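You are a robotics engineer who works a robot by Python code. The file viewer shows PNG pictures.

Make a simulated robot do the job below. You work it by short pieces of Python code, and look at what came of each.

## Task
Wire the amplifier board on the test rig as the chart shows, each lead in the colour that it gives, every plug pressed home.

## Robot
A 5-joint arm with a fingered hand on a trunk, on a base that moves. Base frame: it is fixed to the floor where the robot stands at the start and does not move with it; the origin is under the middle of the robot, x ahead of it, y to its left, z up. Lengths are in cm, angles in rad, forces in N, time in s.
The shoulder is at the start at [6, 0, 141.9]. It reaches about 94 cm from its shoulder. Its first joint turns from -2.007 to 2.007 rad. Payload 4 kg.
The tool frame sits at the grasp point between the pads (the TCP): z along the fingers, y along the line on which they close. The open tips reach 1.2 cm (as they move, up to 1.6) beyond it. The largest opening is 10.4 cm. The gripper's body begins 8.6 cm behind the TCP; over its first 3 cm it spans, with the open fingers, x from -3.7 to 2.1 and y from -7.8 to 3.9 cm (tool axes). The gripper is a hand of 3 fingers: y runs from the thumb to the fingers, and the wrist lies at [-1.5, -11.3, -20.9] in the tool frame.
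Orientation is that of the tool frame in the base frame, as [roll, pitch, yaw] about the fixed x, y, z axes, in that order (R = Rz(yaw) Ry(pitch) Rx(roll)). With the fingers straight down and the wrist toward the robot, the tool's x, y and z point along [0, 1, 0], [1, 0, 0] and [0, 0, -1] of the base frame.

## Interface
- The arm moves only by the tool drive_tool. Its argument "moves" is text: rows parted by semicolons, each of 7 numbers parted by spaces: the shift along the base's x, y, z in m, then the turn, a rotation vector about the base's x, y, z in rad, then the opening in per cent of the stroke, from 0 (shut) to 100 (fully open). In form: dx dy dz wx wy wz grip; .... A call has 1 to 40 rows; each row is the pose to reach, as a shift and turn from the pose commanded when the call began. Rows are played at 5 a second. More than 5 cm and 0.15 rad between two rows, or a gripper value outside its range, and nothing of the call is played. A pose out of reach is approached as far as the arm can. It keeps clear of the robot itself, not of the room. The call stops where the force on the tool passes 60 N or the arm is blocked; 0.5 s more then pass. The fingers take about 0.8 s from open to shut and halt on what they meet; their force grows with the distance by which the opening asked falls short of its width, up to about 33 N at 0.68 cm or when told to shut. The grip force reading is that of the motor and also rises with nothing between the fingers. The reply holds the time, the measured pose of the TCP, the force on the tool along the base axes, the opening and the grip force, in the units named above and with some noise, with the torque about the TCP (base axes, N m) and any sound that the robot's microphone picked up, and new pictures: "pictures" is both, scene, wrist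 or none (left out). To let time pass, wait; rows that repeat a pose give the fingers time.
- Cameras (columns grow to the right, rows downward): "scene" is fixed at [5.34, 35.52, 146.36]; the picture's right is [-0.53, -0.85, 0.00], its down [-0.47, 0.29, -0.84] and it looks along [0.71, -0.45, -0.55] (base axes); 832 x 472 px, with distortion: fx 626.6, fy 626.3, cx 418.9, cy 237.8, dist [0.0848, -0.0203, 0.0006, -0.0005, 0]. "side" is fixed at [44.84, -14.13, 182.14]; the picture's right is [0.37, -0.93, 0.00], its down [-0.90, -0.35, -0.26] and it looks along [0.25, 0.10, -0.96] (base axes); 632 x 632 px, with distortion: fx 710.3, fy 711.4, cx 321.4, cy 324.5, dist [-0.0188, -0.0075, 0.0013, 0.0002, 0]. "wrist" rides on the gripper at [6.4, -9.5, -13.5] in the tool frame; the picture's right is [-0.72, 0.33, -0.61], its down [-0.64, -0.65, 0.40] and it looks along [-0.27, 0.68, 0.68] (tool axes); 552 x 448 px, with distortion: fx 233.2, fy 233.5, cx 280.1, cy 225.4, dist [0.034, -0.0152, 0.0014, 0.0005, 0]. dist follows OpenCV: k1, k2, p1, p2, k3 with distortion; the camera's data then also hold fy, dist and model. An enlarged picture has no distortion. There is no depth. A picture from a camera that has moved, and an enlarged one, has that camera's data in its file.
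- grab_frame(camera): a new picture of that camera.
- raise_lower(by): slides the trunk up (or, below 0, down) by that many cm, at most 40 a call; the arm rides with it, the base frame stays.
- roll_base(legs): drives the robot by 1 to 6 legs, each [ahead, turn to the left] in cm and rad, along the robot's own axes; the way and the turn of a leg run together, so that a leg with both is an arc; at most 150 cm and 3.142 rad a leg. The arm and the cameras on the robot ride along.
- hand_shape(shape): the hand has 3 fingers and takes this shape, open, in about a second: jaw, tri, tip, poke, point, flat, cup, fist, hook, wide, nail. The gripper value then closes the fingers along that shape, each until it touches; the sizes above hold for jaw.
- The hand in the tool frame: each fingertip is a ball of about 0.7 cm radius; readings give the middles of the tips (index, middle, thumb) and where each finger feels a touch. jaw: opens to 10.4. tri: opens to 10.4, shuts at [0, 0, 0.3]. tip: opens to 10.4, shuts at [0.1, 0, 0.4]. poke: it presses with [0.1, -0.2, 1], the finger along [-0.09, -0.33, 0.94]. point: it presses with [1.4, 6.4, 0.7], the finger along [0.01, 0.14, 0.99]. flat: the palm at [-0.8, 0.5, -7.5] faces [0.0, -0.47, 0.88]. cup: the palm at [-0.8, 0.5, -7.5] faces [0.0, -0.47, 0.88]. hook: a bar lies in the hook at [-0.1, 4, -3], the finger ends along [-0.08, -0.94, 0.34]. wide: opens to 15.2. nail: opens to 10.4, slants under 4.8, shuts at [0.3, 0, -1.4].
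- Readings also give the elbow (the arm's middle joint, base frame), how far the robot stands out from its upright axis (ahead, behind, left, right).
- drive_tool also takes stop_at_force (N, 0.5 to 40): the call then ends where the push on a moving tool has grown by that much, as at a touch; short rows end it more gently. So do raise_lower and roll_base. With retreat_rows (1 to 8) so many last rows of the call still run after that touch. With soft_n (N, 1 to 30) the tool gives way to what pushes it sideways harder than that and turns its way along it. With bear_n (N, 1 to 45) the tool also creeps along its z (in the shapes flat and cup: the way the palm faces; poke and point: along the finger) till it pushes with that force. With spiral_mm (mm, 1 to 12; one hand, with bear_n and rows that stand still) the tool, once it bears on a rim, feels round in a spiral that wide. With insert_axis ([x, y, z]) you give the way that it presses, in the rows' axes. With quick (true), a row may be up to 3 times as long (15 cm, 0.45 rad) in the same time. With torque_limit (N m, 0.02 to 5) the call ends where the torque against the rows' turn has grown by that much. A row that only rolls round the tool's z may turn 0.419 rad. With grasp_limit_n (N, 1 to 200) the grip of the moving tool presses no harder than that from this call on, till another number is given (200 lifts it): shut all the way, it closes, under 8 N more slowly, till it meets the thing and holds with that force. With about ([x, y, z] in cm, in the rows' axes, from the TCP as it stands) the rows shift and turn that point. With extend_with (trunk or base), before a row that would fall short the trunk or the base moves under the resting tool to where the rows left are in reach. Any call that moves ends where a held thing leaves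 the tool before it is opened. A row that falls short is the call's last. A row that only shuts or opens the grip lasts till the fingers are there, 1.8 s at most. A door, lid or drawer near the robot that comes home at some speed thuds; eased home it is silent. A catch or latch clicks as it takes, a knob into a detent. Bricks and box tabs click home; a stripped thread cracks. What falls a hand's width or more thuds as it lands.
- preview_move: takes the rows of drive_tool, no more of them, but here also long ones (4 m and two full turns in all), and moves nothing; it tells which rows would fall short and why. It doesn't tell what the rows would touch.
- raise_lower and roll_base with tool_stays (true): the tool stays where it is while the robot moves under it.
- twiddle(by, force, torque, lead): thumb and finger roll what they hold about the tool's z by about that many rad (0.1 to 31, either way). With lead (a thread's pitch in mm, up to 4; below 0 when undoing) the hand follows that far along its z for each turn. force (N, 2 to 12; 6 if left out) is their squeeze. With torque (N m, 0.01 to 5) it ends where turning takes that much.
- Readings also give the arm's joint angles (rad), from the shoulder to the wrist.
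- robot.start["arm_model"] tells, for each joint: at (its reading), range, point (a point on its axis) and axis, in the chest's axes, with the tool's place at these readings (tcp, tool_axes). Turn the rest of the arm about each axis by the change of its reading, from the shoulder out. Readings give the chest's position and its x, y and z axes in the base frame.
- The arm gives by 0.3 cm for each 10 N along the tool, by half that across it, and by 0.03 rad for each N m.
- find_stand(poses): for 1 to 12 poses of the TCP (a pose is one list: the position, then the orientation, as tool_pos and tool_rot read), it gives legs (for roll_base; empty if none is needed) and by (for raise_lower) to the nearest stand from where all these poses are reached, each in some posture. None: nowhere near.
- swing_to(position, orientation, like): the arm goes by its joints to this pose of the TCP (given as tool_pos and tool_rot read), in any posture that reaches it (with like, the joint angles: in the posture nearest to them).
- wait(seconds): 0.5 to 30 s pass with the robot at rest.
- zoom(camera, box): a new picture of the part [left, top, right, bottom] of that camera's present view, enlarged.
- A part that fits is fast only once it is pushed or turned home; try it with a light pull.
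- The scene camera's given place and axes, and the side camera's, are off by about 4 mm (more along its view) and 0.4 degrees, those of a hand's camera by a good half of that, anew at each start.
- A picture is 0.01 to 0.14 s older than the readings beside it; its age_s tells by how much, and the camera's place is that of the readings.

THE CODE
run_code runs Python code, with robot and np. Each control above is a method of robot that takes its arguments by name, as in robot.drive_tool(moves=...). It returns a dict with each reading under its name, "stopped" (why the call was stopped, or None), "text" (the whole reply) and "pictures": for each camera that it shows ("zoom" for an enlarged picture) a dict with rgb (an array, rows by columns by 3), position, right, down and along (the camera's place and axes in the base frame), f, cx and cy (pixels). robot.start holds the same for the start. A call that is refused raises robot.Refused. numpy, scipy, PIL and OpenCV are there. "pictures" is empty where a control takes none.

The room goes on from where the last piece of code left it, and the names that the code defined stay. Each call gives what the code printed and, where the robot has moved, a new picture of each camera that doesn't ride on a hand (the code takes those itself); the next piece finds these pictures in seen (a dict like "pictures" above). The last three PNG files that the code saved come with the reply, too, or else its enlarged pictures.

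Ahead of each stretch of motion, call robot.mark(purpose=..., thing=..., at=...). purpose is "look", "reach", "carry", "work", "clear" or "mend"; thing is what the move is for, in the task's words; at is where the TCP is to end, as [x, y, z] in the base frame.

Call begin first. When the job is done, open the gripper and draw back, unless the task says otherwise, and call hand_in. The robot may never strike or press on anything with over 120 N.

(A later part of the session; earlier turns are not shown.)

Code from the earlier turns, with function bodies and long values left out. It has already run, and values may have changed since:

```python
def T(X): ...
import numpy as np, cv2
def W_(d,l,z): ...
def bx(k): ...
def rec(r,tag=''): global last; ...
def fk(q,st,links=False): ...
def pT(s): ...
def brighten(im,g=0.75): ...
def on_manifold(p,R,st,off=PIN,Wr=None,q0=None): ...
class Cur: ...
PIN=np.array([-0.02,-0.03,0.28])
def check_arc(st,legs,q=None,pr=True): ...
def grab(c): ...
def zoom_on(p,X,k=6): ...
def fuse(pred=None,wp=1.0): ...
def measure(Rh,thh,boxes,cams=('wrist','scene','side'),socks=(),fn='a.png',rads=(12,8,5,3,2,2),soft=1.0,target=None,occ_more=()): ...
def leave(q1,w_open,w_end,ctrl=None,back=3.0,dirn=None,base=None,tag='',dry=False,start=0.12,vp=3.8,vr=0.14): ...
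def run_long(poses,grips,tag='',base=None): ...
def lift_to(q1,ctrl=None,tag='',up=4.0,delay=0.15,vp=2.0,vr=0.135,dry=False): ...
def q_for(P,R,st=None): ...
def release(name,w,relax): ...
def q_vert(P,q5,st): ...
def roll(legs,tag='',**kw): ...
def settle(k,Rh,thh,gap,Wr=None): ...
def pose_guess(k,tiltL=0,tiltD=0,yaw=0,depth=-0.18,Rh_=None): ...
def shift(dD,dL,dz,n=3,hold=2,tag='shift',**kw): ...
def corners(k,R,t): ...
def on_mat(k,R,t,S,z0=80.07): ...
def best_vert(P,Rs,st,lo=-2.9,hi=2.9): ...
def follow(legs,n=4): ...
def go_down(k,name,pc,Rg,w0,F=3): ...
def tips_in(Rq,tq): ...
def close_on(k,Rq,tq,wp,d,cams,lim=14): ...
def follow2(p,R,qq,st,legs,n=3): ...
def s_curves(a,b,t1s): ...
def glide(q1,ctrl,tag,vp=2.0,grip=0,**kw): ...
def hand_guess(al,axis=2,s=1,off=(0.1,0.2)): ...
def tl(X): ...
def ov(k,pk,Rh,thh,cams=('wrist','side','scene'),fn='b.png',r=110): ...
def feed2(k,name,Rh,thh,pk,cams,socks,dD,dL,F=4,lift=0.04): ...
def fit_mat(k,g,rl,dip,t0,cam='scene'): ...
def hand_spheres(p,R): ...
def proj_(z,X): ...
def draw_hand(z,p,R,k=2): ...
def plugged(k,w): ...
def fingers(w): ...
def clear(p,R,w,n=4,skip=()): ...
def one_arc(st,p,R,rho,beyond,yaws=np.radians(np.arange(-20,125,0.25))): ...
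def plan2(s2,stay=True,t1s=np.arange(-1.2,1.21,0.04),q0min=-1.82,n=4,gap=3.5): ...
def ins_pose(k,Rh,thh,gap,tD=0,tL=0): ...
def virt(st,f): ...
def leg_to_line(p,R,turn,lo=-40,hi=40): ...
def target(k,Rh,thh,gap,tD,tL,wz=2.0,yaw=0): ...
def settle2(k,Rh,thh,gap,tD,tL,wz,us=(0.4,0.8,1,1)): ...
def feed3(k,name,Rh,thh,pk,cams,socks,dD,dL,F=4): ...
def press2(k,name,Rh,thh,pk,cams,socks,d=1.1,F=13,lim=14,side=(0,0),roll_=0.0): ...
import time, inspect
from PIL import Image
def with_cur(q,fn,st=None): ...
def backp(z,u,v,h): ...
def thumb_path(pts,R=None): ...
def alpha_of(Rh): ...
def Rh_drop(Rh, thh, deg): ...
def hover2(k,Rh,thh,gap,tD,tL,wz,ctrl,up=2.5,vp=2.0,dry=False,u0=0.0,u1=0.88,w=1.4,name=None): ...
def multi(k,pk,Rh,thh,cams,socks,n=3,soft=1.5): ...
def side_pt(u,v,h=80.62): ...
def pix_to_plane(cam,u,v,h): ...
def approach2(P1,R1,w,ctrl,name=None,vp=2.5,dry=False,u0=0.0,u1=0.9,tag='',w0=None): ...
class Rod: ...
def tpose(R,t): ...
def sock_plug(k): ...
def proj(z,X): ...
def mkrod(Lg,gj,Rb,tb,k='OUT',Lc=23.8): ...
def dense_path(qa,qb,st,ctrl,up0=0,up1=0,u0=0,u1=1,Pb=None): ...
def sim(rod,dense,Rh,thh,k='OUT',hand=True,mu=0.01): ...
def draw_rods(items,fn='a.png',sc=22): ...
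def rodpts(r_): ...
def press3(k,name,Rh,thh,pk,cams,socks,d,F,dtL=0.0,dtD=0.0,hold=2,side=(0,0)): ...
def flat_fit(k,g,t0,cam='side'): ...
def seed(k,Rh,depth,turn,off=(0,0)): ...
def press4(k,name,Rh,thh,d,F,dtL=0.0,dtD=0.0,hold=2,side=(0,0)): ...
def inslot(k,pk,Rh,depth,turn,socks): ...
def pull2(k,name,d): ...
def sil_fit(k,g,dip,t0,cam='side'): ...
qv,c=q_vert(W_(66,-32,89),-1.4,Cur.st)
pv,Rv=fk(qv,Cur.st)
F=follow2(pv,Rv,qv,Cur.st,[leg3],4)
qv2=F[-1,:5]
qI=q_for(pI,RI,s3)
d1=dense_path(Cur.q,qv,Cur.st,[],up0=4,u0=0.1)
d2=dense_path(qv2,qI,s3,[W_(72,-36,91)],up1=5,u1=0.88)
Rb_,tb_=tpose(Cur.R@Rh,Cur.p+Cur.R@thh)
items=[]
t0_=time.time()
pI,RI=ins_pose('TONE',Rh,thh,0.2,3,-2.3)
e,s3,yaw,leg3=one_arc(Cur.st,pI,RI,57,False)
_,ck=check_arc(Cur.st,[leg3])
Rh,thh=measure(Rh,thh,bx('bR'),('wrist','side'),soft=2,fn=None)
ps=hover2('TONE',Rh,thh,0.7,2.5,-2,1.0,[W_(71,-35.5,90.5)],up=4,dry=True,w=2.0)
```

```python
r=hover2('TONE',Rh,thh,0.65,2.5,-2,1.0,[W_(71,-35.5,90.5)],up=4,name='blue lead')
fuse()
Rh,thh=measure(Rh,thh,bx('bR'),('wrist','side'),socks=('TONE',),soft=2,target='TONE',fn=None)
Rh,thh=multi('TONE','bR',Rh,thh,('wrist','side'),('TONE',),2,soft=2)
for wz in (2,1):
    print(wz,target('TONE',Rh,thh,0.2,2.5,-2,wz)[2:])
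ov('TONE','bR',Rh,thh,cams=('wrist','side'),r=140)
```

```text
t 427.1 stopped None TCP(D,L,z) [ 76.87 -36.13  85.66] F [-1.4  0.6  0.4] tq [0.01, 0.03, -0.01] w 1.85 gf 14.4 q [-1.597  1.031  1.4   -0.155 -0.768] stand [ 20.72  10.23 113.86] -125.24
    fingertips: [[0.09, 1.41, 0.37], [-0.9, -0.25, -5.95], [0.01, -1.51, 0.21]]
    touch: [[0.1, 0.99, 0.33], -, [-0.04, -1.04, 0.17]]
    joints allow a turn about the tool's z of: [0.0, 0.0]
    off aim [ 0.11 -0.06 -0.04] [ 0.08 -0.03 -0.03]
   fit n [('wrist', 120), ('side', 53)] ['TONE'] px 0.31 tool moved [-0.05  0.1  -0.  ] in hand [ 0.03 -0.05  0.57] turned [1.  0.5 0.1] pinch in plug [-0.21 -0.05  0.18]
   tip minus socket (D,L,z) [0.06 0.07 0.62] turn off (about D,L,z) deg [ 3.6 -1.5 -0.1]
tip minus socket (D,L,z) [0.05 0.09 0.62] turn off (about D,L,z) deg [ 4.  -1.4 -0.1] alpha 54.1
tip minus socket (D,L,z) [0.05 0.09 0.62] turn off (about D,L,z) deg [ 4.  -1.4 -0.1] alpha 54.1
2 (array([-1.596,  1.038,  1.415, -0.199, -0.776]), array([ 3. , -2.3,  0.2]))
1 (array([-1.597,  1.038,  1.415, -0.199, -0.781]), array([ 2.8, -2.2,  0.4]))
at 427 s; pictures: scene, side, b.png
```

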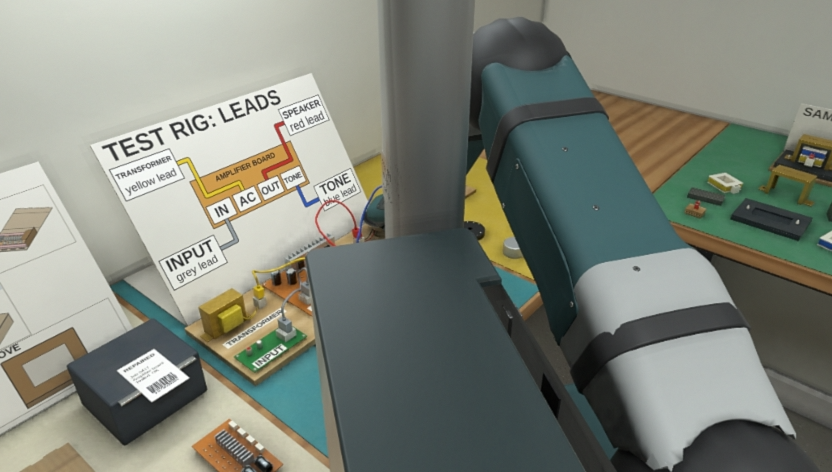

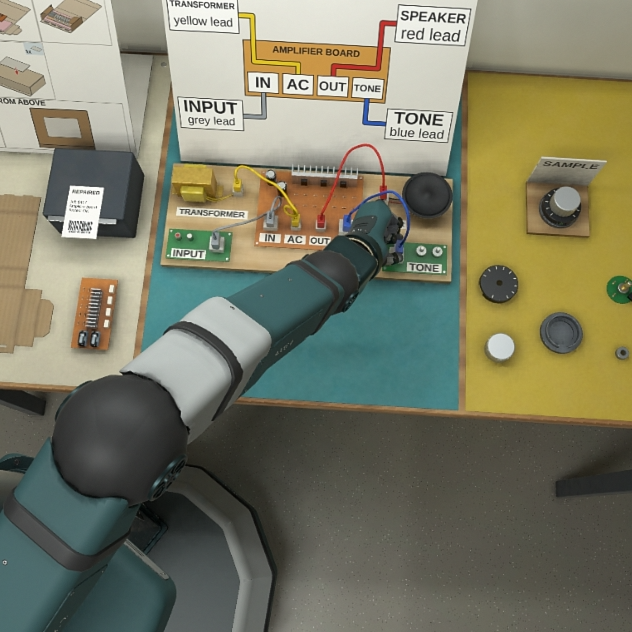

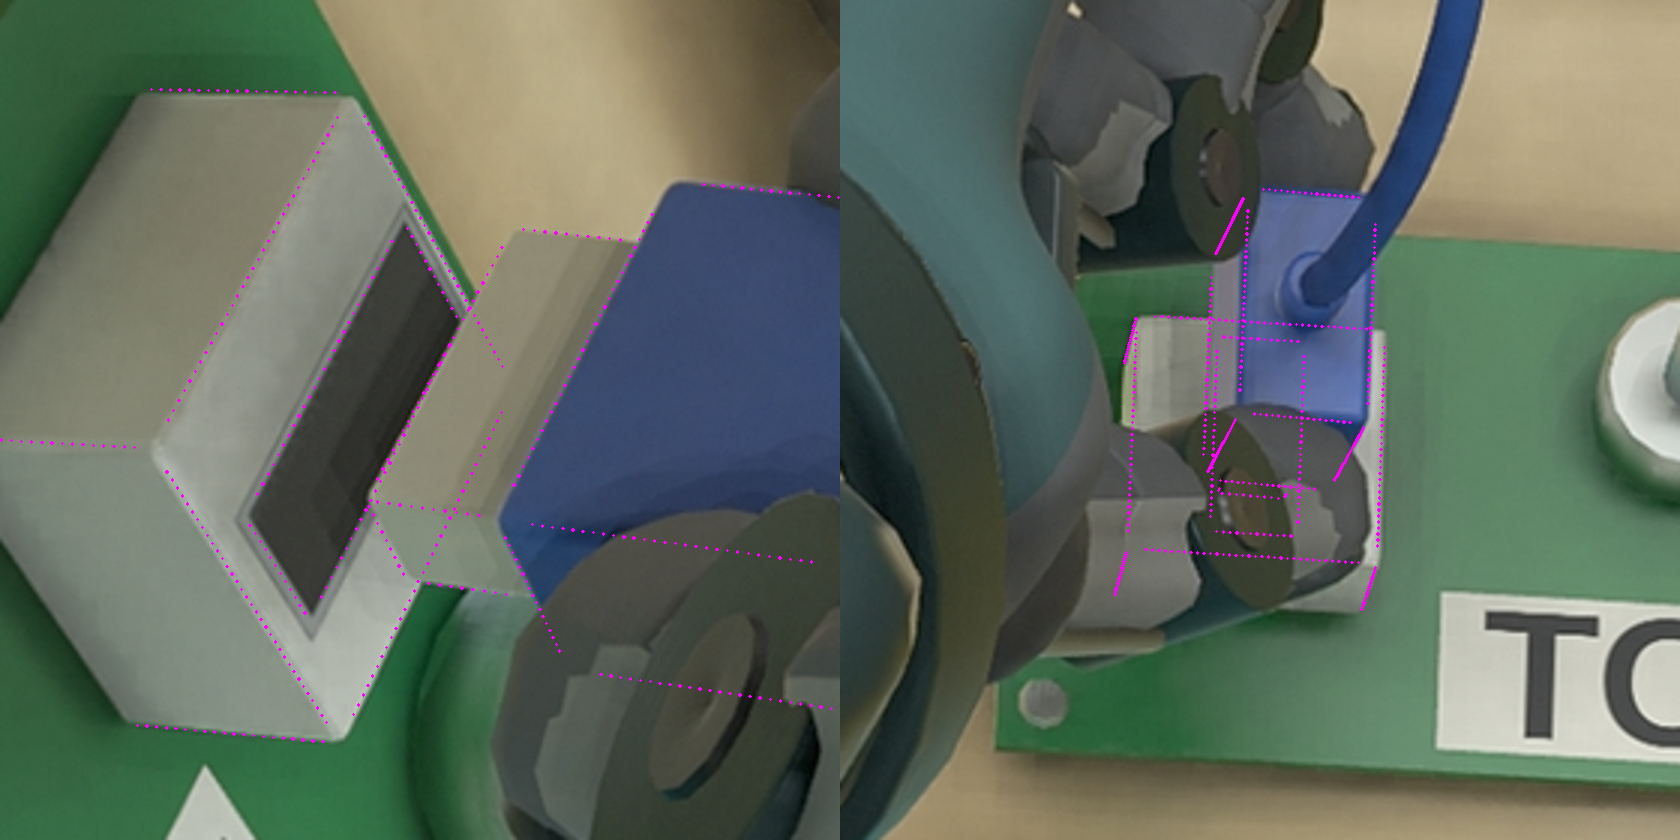

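```python
robot.mark(purpose='carry',thing='blue lead',at=target('TONE',Rh,thh,0.2,2.5,-2,1.0)[0].round(1).tolist())
r=settle2('TONE',Rh,thh,0.2,2.5,-2,1.0)
Rh,thh=measure(Rh,thh,bx('bR'),('wrist','side'),socks=('TONE',),soft=1.5,target='TONE',fn=None)
Rh,thh=multi('TONE','bR',Rh,thh,('wrist','side'),('TONE',),1)
ov('TONE','bR',Rh,thh,cams=('wrist','side'),r=140)
```

```text
aim turn [ 2.8 -2.2  0.4]
t 428.1 stopped None TCP(D,L,z) [ 76.85 -36.19  85.25] F [-0.7  0.1 -0.8] tq [0.03, 0.03, -0.01] w 1.85 gf 13.8 q [-1.597  1.037  1.417 -0.201 -0.78 ] stand [ 20.78  10.17 113.85] -125.25
    fingertips: [[0.09, 1.41, 0.37], [-0.9, -0.25, -5.95], [0.01, -1.51, 0.21]]
    touch: [[0.12, 1.12, 0.29], -, [0.09, -0.97, 0.17]]
    joints allow a turn about the tool's z of: [0.0, 0.0]
   fit n [('wrist', 118), ('side', 57)] ['TONE'] px 0.29 tool moved [-0.09  0.11  0.07] in hand [ 0.02 -0.04  0.58] turned [-0.4 -0.4 -0.1] pinch in plug [-0.22 -0.04  0.19]
   tip minus socket (D,L,z) [ 0.04 -0.02  0.24] turn off (about D,L,z) deg [ 2.4 -2.5  0.7]
tip minus socket (D,L,z) [ 0.03 -0.01  0.25] turn off (about D,L,z) deg [ 2.5 -2.4  0.7] alpha 54.4
at 428 s; pictures: scene, side, b.png
```

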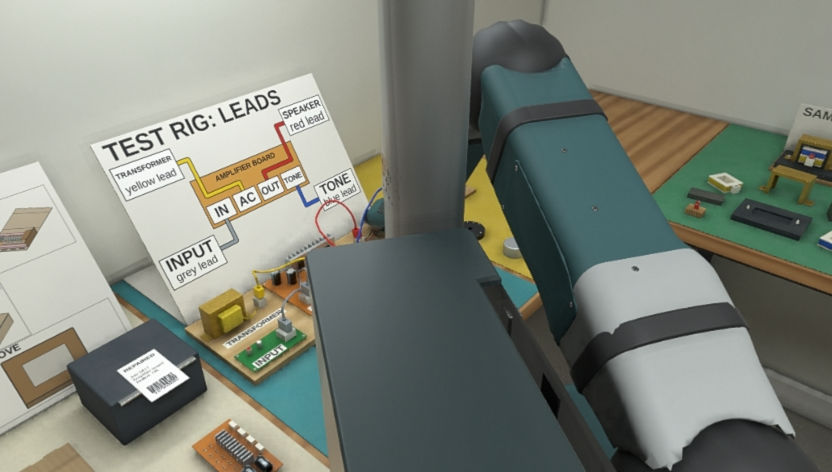

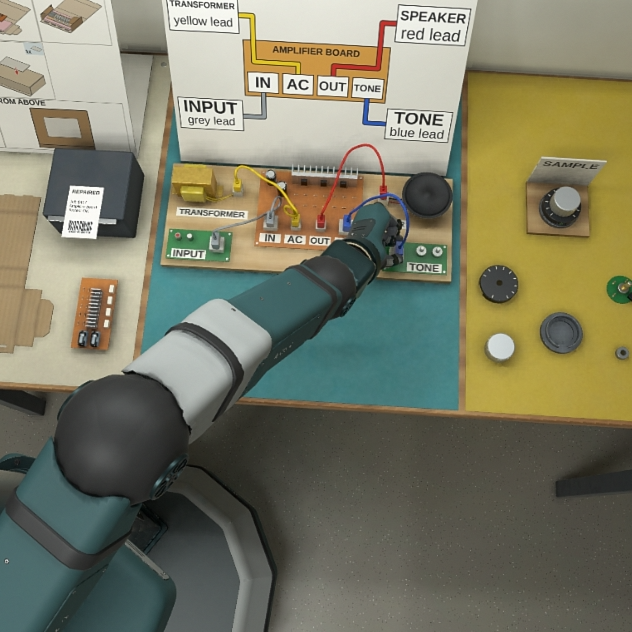

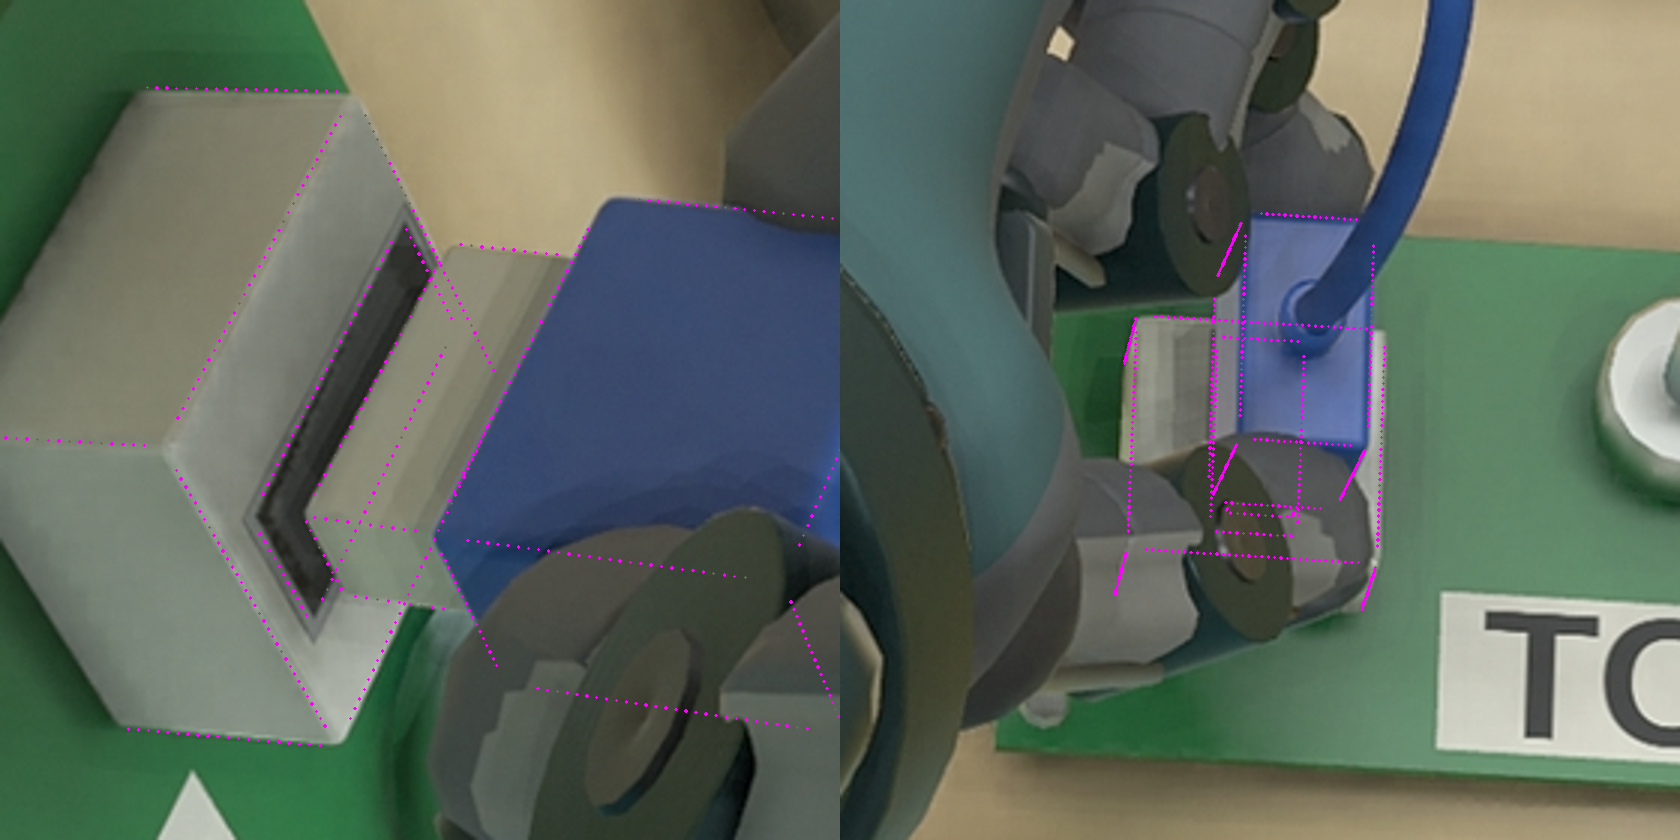

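```python
Rh,thh=feed3('TONE','blue lead',Rh,thh,'bR',('wrist','side'),('TONE',),-0.03,0.02,F=4)
ov('TONE','bR',Rh,thh,cams=('wrist','side'),r=140)
```

```text
t 430.2 stopped stopped in row 7: the force on the tool changed by as much as was asked; the commanded pose now lies on the row's line, as far along as the tool got TCP(D,L,z) [ 76.79 -36.13  84.88] F [0.6 0.2 1.9] tq [0.02, -0.03, -0.05] w 1.84 gf 14.2 q [-1.597  1.045  1.414 -0.206 -0.78 ] stand [ 20.71  10.19 113.85] -125.21
    fingertips: [[0.09, 1.41, 0.37], [-0.9, -0.25, -5.95], [-0.12, -1.48, 0.2]]
    touch: [[0.09, 1.03, 0.32], -, [0.0, -1.0, 0.21]]
    joints allow a turn about the tool's z of: [0.0, 0.0]
    stopped in row 7: the force on the tool changed by as much as was asked; the commanded pose now lies on the row's line, as far along as the tool got
   fit n [('wrist', 77), ('side', 57)] ['TONE'] px 0.27 tool moved [-0.1   0.1   0.03] in hand [-0.05 -0.01  0.58] turned [ 0.2  0.1 -1.6] pinch in plug [-0.22 -0.03  0.2 ]
   tip minus socket (D,L,z) [ 0.02  0.   -0.08] turn off (about D,L,z) deg [ 2.6 -1.4  1.9]
at 430 s; pictures: scene, side, a.png, b.png
```

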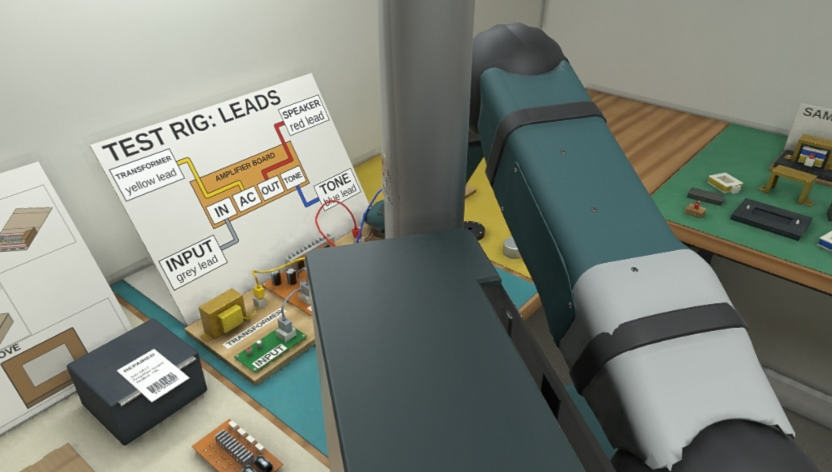

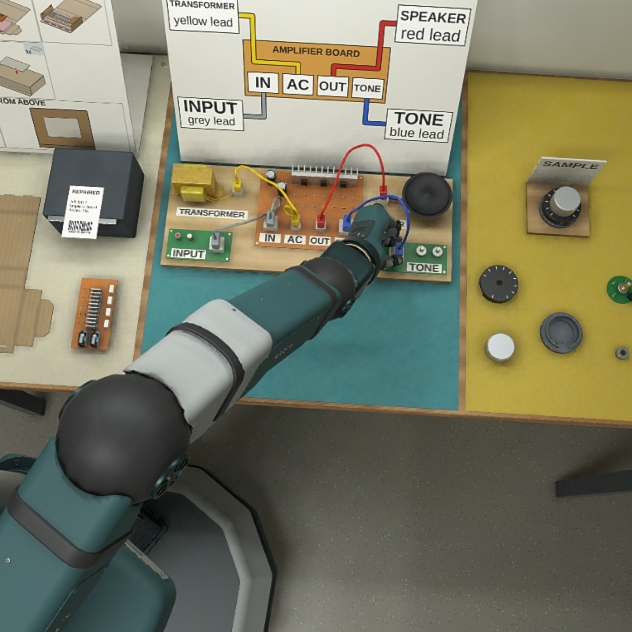

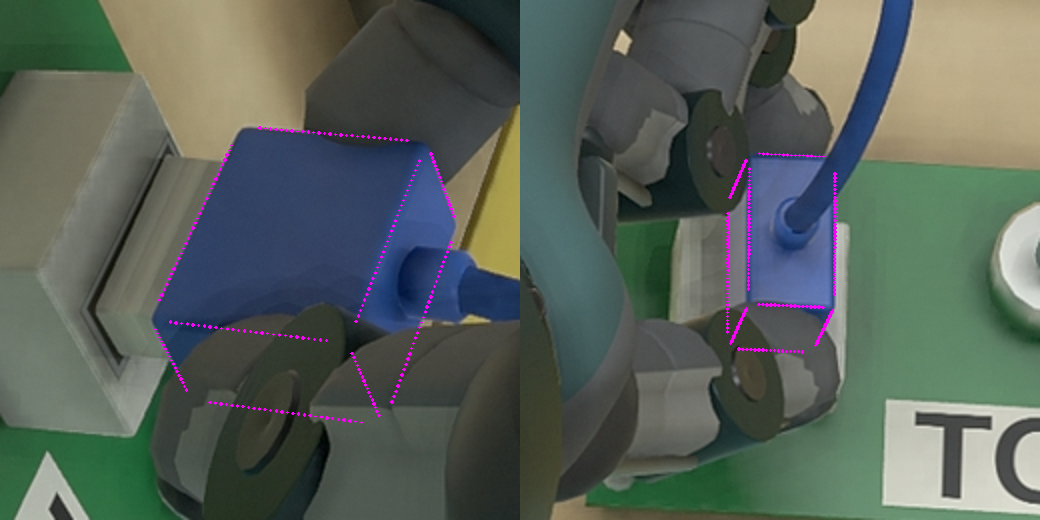

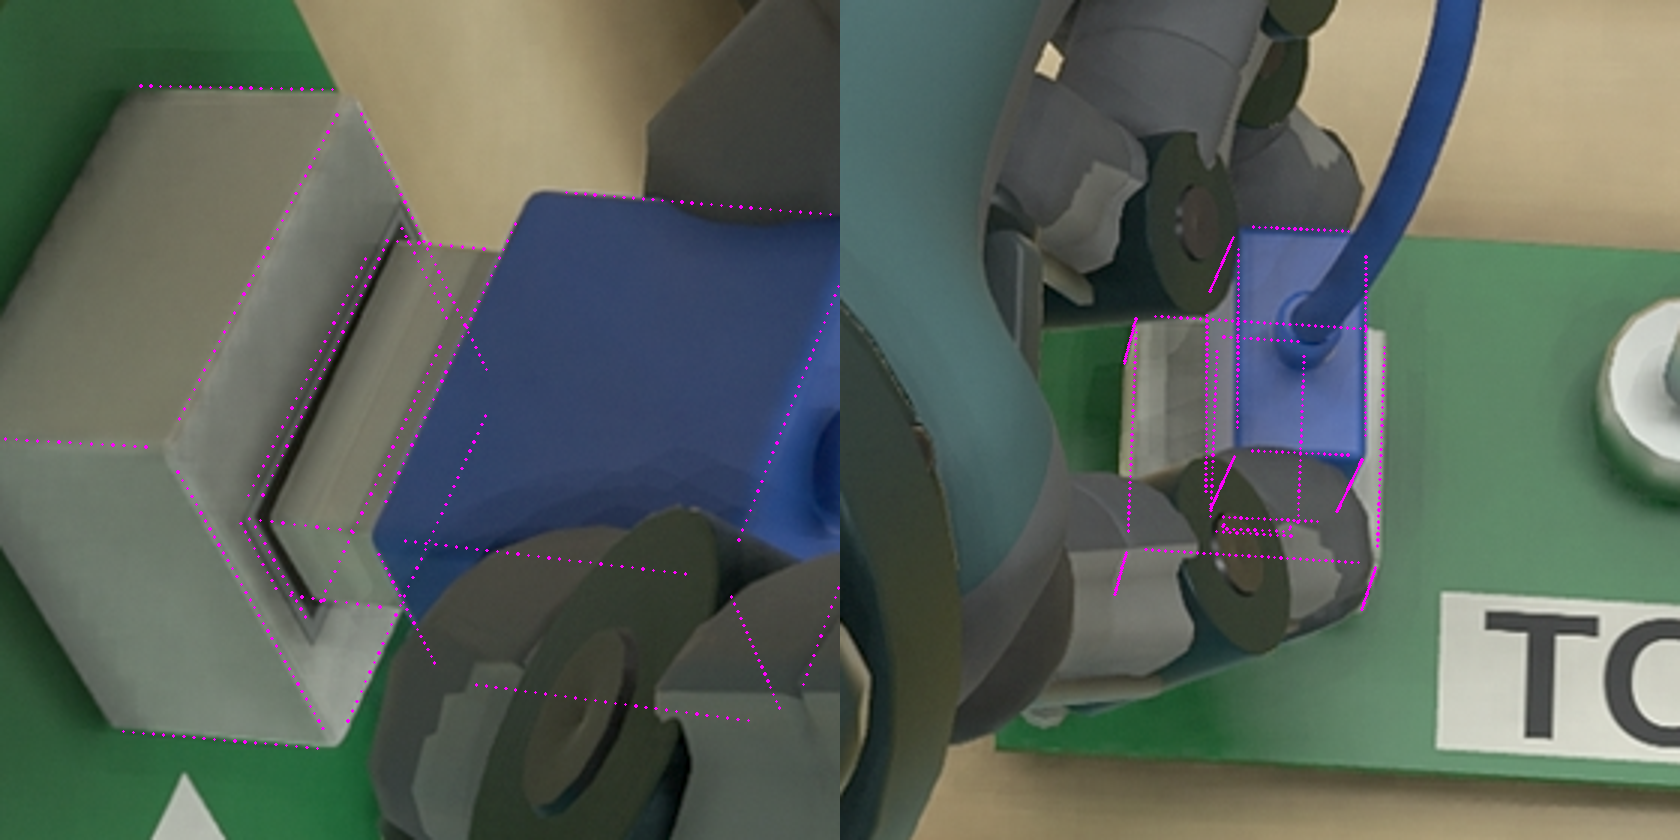

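```python
r=press4('TONE','blue lead',Rh,thh,1.3,13,dtL=-2.0,hold=2)
sn='snap' in str(last.get('heard'))
Rh,thh=inslot('TONE','bR',Rh,-0.70 if sn else -0.3,(2,-1.5,1.5),('TONE',))
```

```text
t 432.4 stopped None TCP(D,L,z) [ 76.67 -36.11  84.1 ] F [ 0.4  2.1 11.1] tq [0.01, 0.0, 0.03] w 1.89 gf 13.7 q [-1.595  1.063  1.431 -0.278 -0.763] stand [ 20.72  10.33 113.92] -125.28
    mean force: [0.36, 2.79, 11.01]
    fingertips: [[0.09, 1.48, 0.29], [-0.9, -0.25, -5.95], [-0.09, -1.42, 0.15]]
    touch: [[0.01, 1.13, 0.37], -, [-0.19, -0.86, 0.2]]
    joints allow a turn about the tool's z of: [0.0, 0.0]
    heard: snap
   fit n [('wrist', 69), ('side', 72)] ['TONE'] px 0.2 tool moved [-0.04  0.09 -0.01] in hand [-0.13  0.07  0.47] turned [-0.9 -1.5  0.4] pinch in plug [-0.13 -0.01  0.25]
   tip minus socket (D,L,z) [ 0.02 -0.02 -0.75] turn off (about D,L,z) deg [ 0.5 -2.4  1.5]
at 432 s; pictures: scene, side, b.png
```

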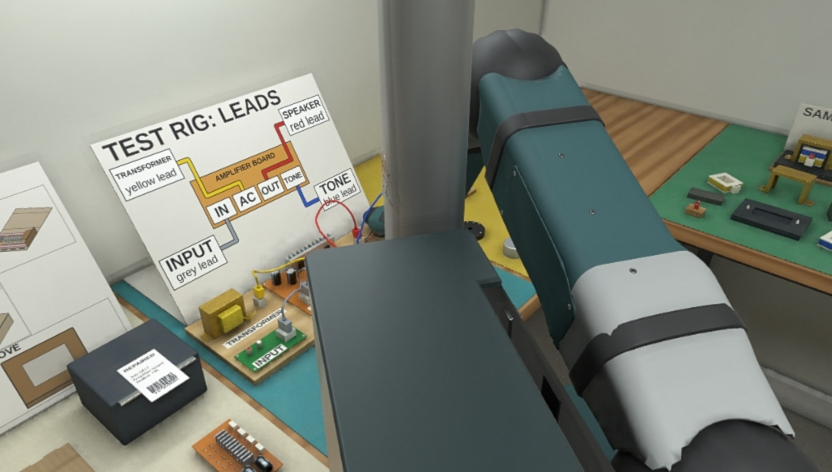

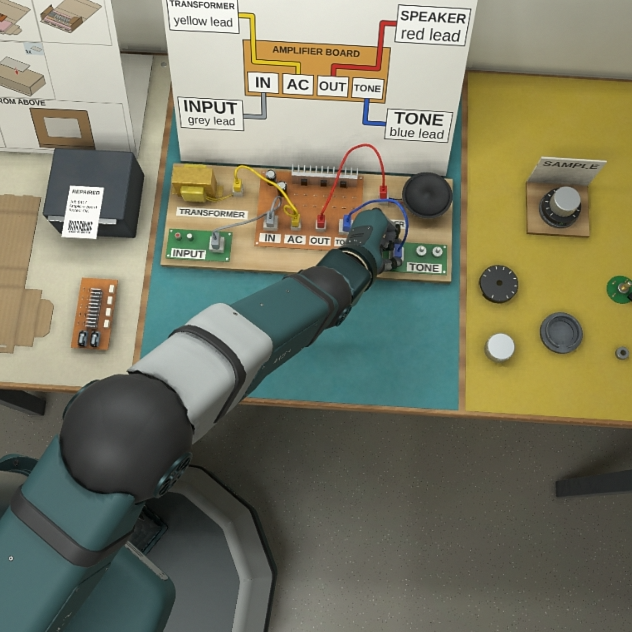

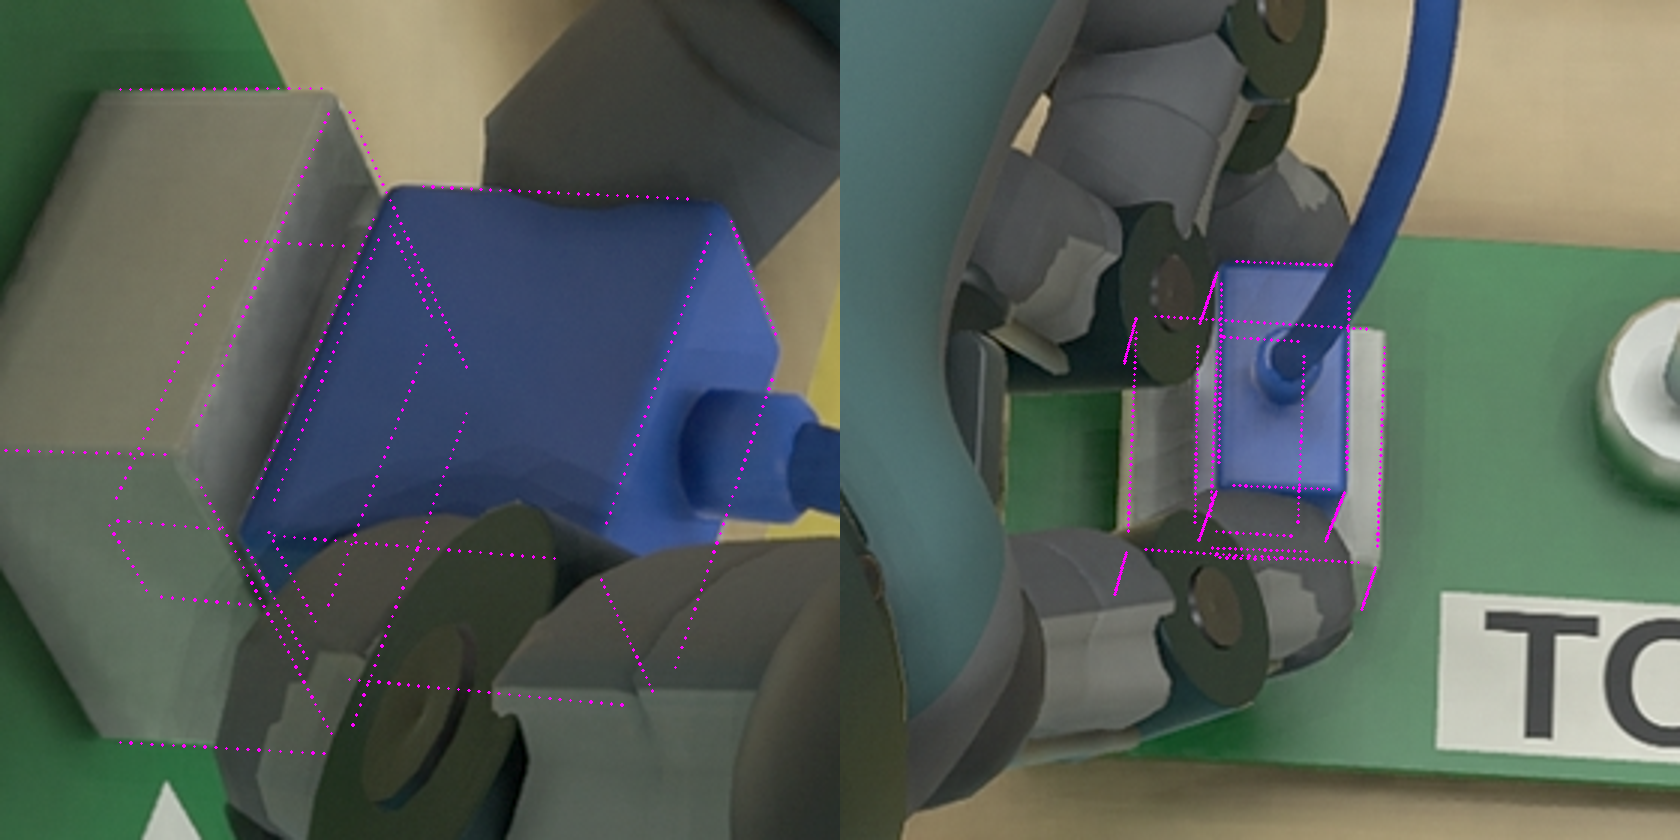

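```python
r=pull2('TONE','blue lead',1.13)
Rh,thh=inslot('TONE','bR',Rh,-0.72,(1.5,-2.5,1.2),('TONE',))
plugged('TONE',1.97)
w_=grab('wrist'); Image.fromarray(brighten(w_['rgb'])).resize((1104,896)).save('a.png')
```

```text
t 433.5 stopped None TCP(D,L,z) [ 76.61 -36.17  84.43] F [ 1.4  0.8 -3.9] tq [0.04, 0.04, 0.04] w 1.9 gf 14.0 q [-1.593  1.052  1.435 -0.262 -0.763] stand [ 20.75  10.21 113.88] -125.17
    mean force: [1.52, 0.91, -4.06]
    fingertips: [[0.07, 1.42, 0.29], [-0.9, -0.25, -5.95], [0.17, -1.39, 0.22]]
    touch: [[0.07, 1.03, 0.27], -, [0.2, -0.91, 0.22]]
    joints allow a turn about the tool's z of: [0.0, 0.0]
   fit n [('wrist', 57), ('side', 54)] ['TONE'] px 0.14 tool moved [-0.02  0.07  0.  ] in hand [0.1  0.06 0.64] turned [0.1 0.  2. ] pinch in plug [-0.31 -0.    0.23]
   tip minus socket (D,L,z) [ 0.03 -0.01 -0.73] turn off (about D,L,z) deg [ 1.6 -3.5 -0.5]
at 434 s; pictures: scene, side, b.png, a.png
```

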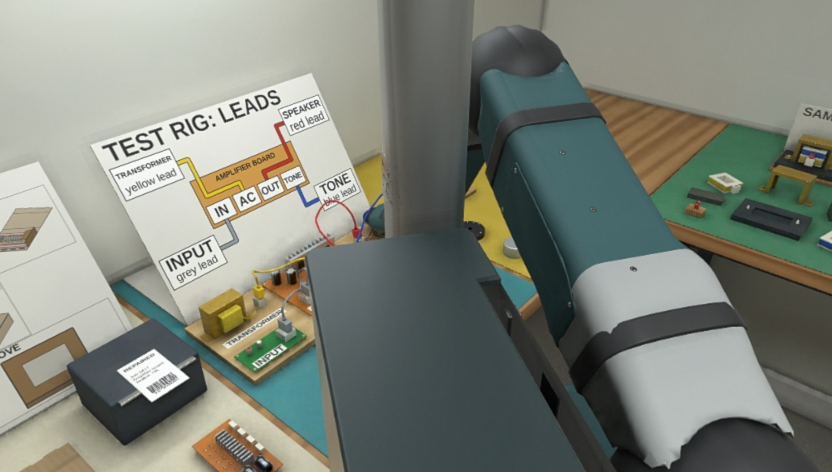

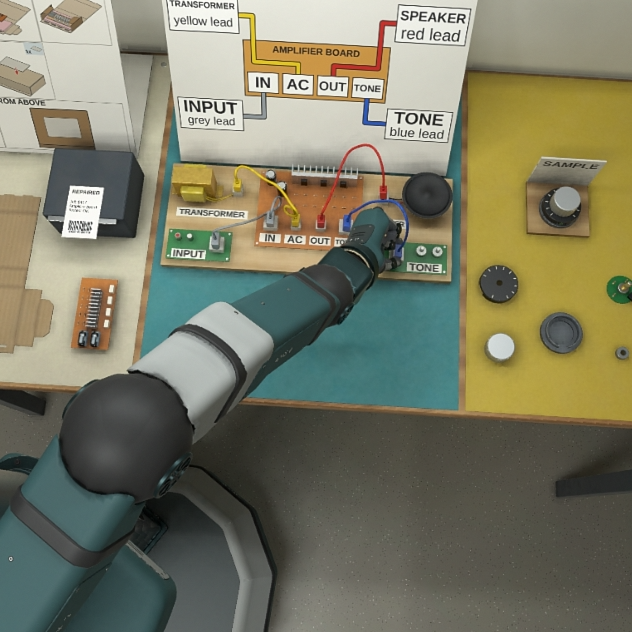

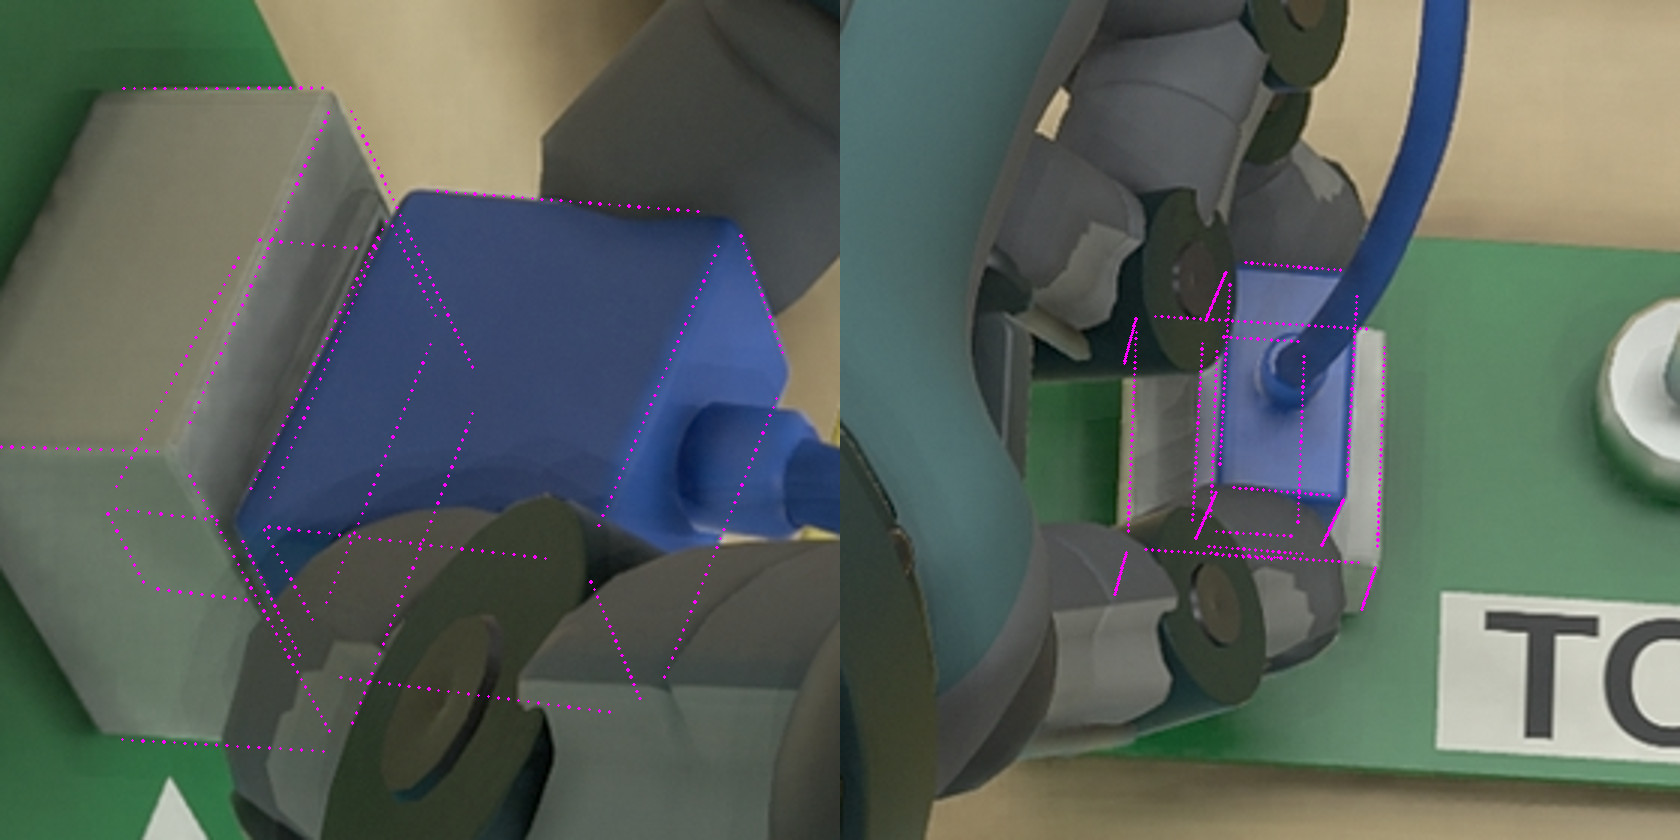

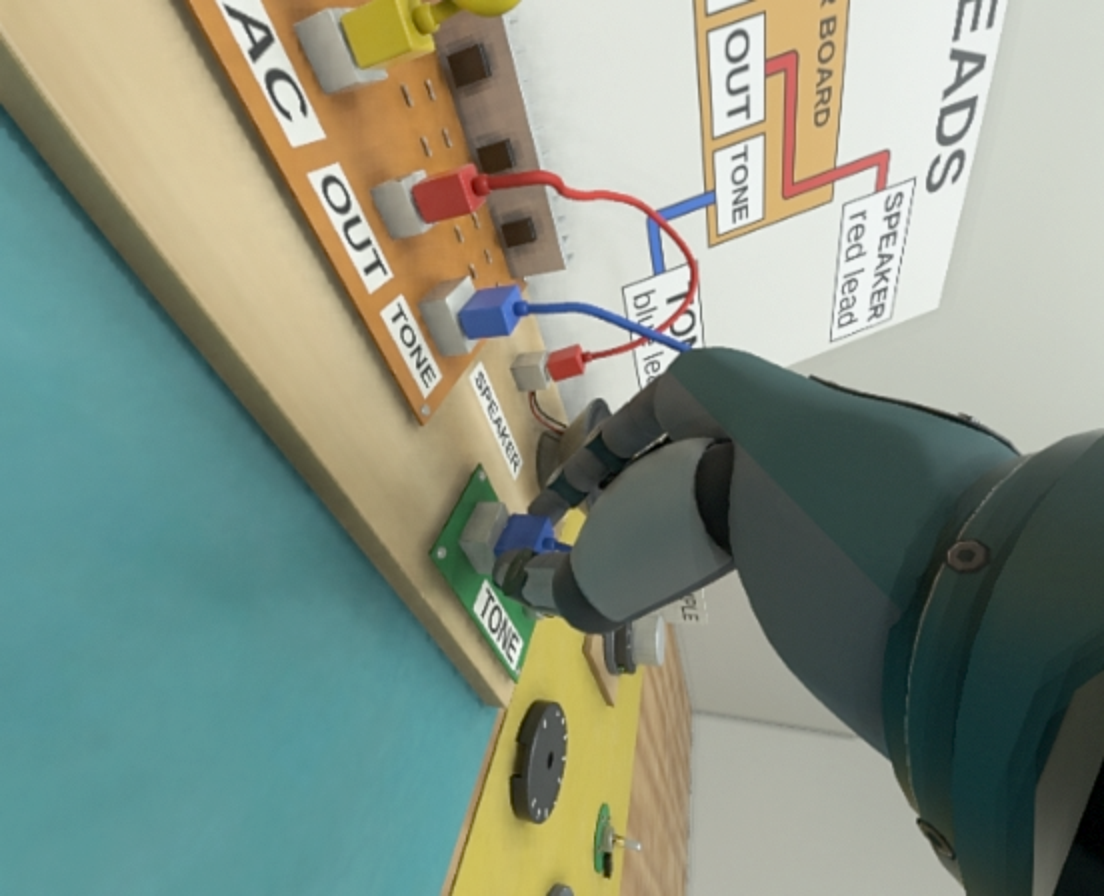

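```python
r=release('blue lead',2.65,0.25)
(pp,Rp_),q1,e_,er_=on_manifold(W_(58,-18,99),Cur.R,Cur.st,PIN)
print(q1.round(2))
poses,grips=leave(q1,2.65,8.0,ctrl=[W_(68,-27,96)],back=3.6,dirn=W_(-0.08,0.6,0.85),dry=True)
for (p,R),g in list(zip(poses,grips))[2:]:
    print(T(p).round(1),round(g), clear(p,R,g*0.104,2))
assert q1[0]>-1.75 and q1[2]<2.45
robot.mark(purpose='clear',thing='blue lead',at=poses[-1][0].round(1).tolist())
r=run_long(poses[2:],grips[2:],'leave TONE')
fuse()
z=zoom_on(grab('side'),W_(82,-23,84),2.0); Image.fromarray(z['rgb']).resize((1264,1264),Image.LANCZOS).save('a.png')
w_=grab('wrist'); Image.fromarray(brighten(w_['rgb'])).resize((1104,896)).save('b.png')
```

```text
t 434.4 stopped None TCP(D,L,z) [ 76.58 -36.12  84.45] F [0.6 1.  0.1] tq [0.03, -0.01, 0.03] w 2.4 gf 0.1 q [-1.595  1.052  1.436 -0.267 -0.761] stand [ 20.79  10.4  113.86] -125.41
    fingertips: [[0.09, 1.97, 0.39], [-0.9, -0.25, -5.95], [0.09, -1.75, 0.15]]
    joints allow a turn about the tool's z of: [0.0, 0.0]
[-1.69  0.21  2.45 -0.43 -0.7 ]
16 [[77.0, -36.0, 84.0], [76.0, -35.0, 86.0], [72.0, -30.0, 93.0], [62.0, -21.0, 98.0]]
[ 76.5 -35.9  84.6] 25 pTONE -0.1@z0 rTONE 0.6@z0
[ 76.5 -35.5  85.2] 25 pTONE 0.0@z0 rTONE 0.6@z0
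[ 76.4 -34.8  86.2] 25 pTONE 1.0@z0 rTONE 1.0@z0
[ 76.3 -34.   87.4] 25 rTONE 2.1@z0 pTONE 2.4@z0
[ 75.9 -33.1  88.7] 25 rTONE 3.5@z0 pTONE 4.0@z0
[ 74.6 -31.7  90.7] 25 rTONE 5.9@z0 rTONEa 6.4@z0
[ 72.4 -29.7  92.7] 28 rTONEa 8.7@z0 pTONEa 8.9@z0
[ 69.9 -27.7  94.3] 38 rTONEa 11.3@z0 pTONEa 11.4@z0
[ 67.3 -25.6  95.7] 52 rOUT 13.7@z0 rTONEa 13.9@z0
[ 64.6 -23.5  96.9] 66 mat 15.4@z0 rig 15.8@z0
[ 62.  -21.3  97.9] 75 mat 16.4@z0 rig 17.6@z0
[ 59.7 -19.4  98.7] 77 mat 17.2@z0 rig 19.2@z0
[ 58.4 -18.2  99.1] 77 mat 17.6@z0 rig 20.2@z0
[ 58.  -17.8  99.2] 77 mat 17.7@z0 rig 20.6@z0
t 437.5 stopped None TCP(D,L,z) [ 57.94 -17.87  99.3 ] F [0.3 1.3 1.3] tq [0.02, 0.0, 0.01] w 7.94 gf 0.2 q [-1.689  0.215  2.45  -0.442 -0.696] stand [ 20.64  10.37 113.94] -125.22
    fingertips: [[0.01, 4.68, 0.39], [-0.85, -0.34, -4.74], [0.04, -4.87, 0.31]]
    joints allow a turn about the tool's z of: [0.0, 0.0]
    off aim [-0.02 -0.02  0.01] [ 0.06 -0.09 -0.03]
at 438 s; pictures: scene, side, a.png, b.png
```

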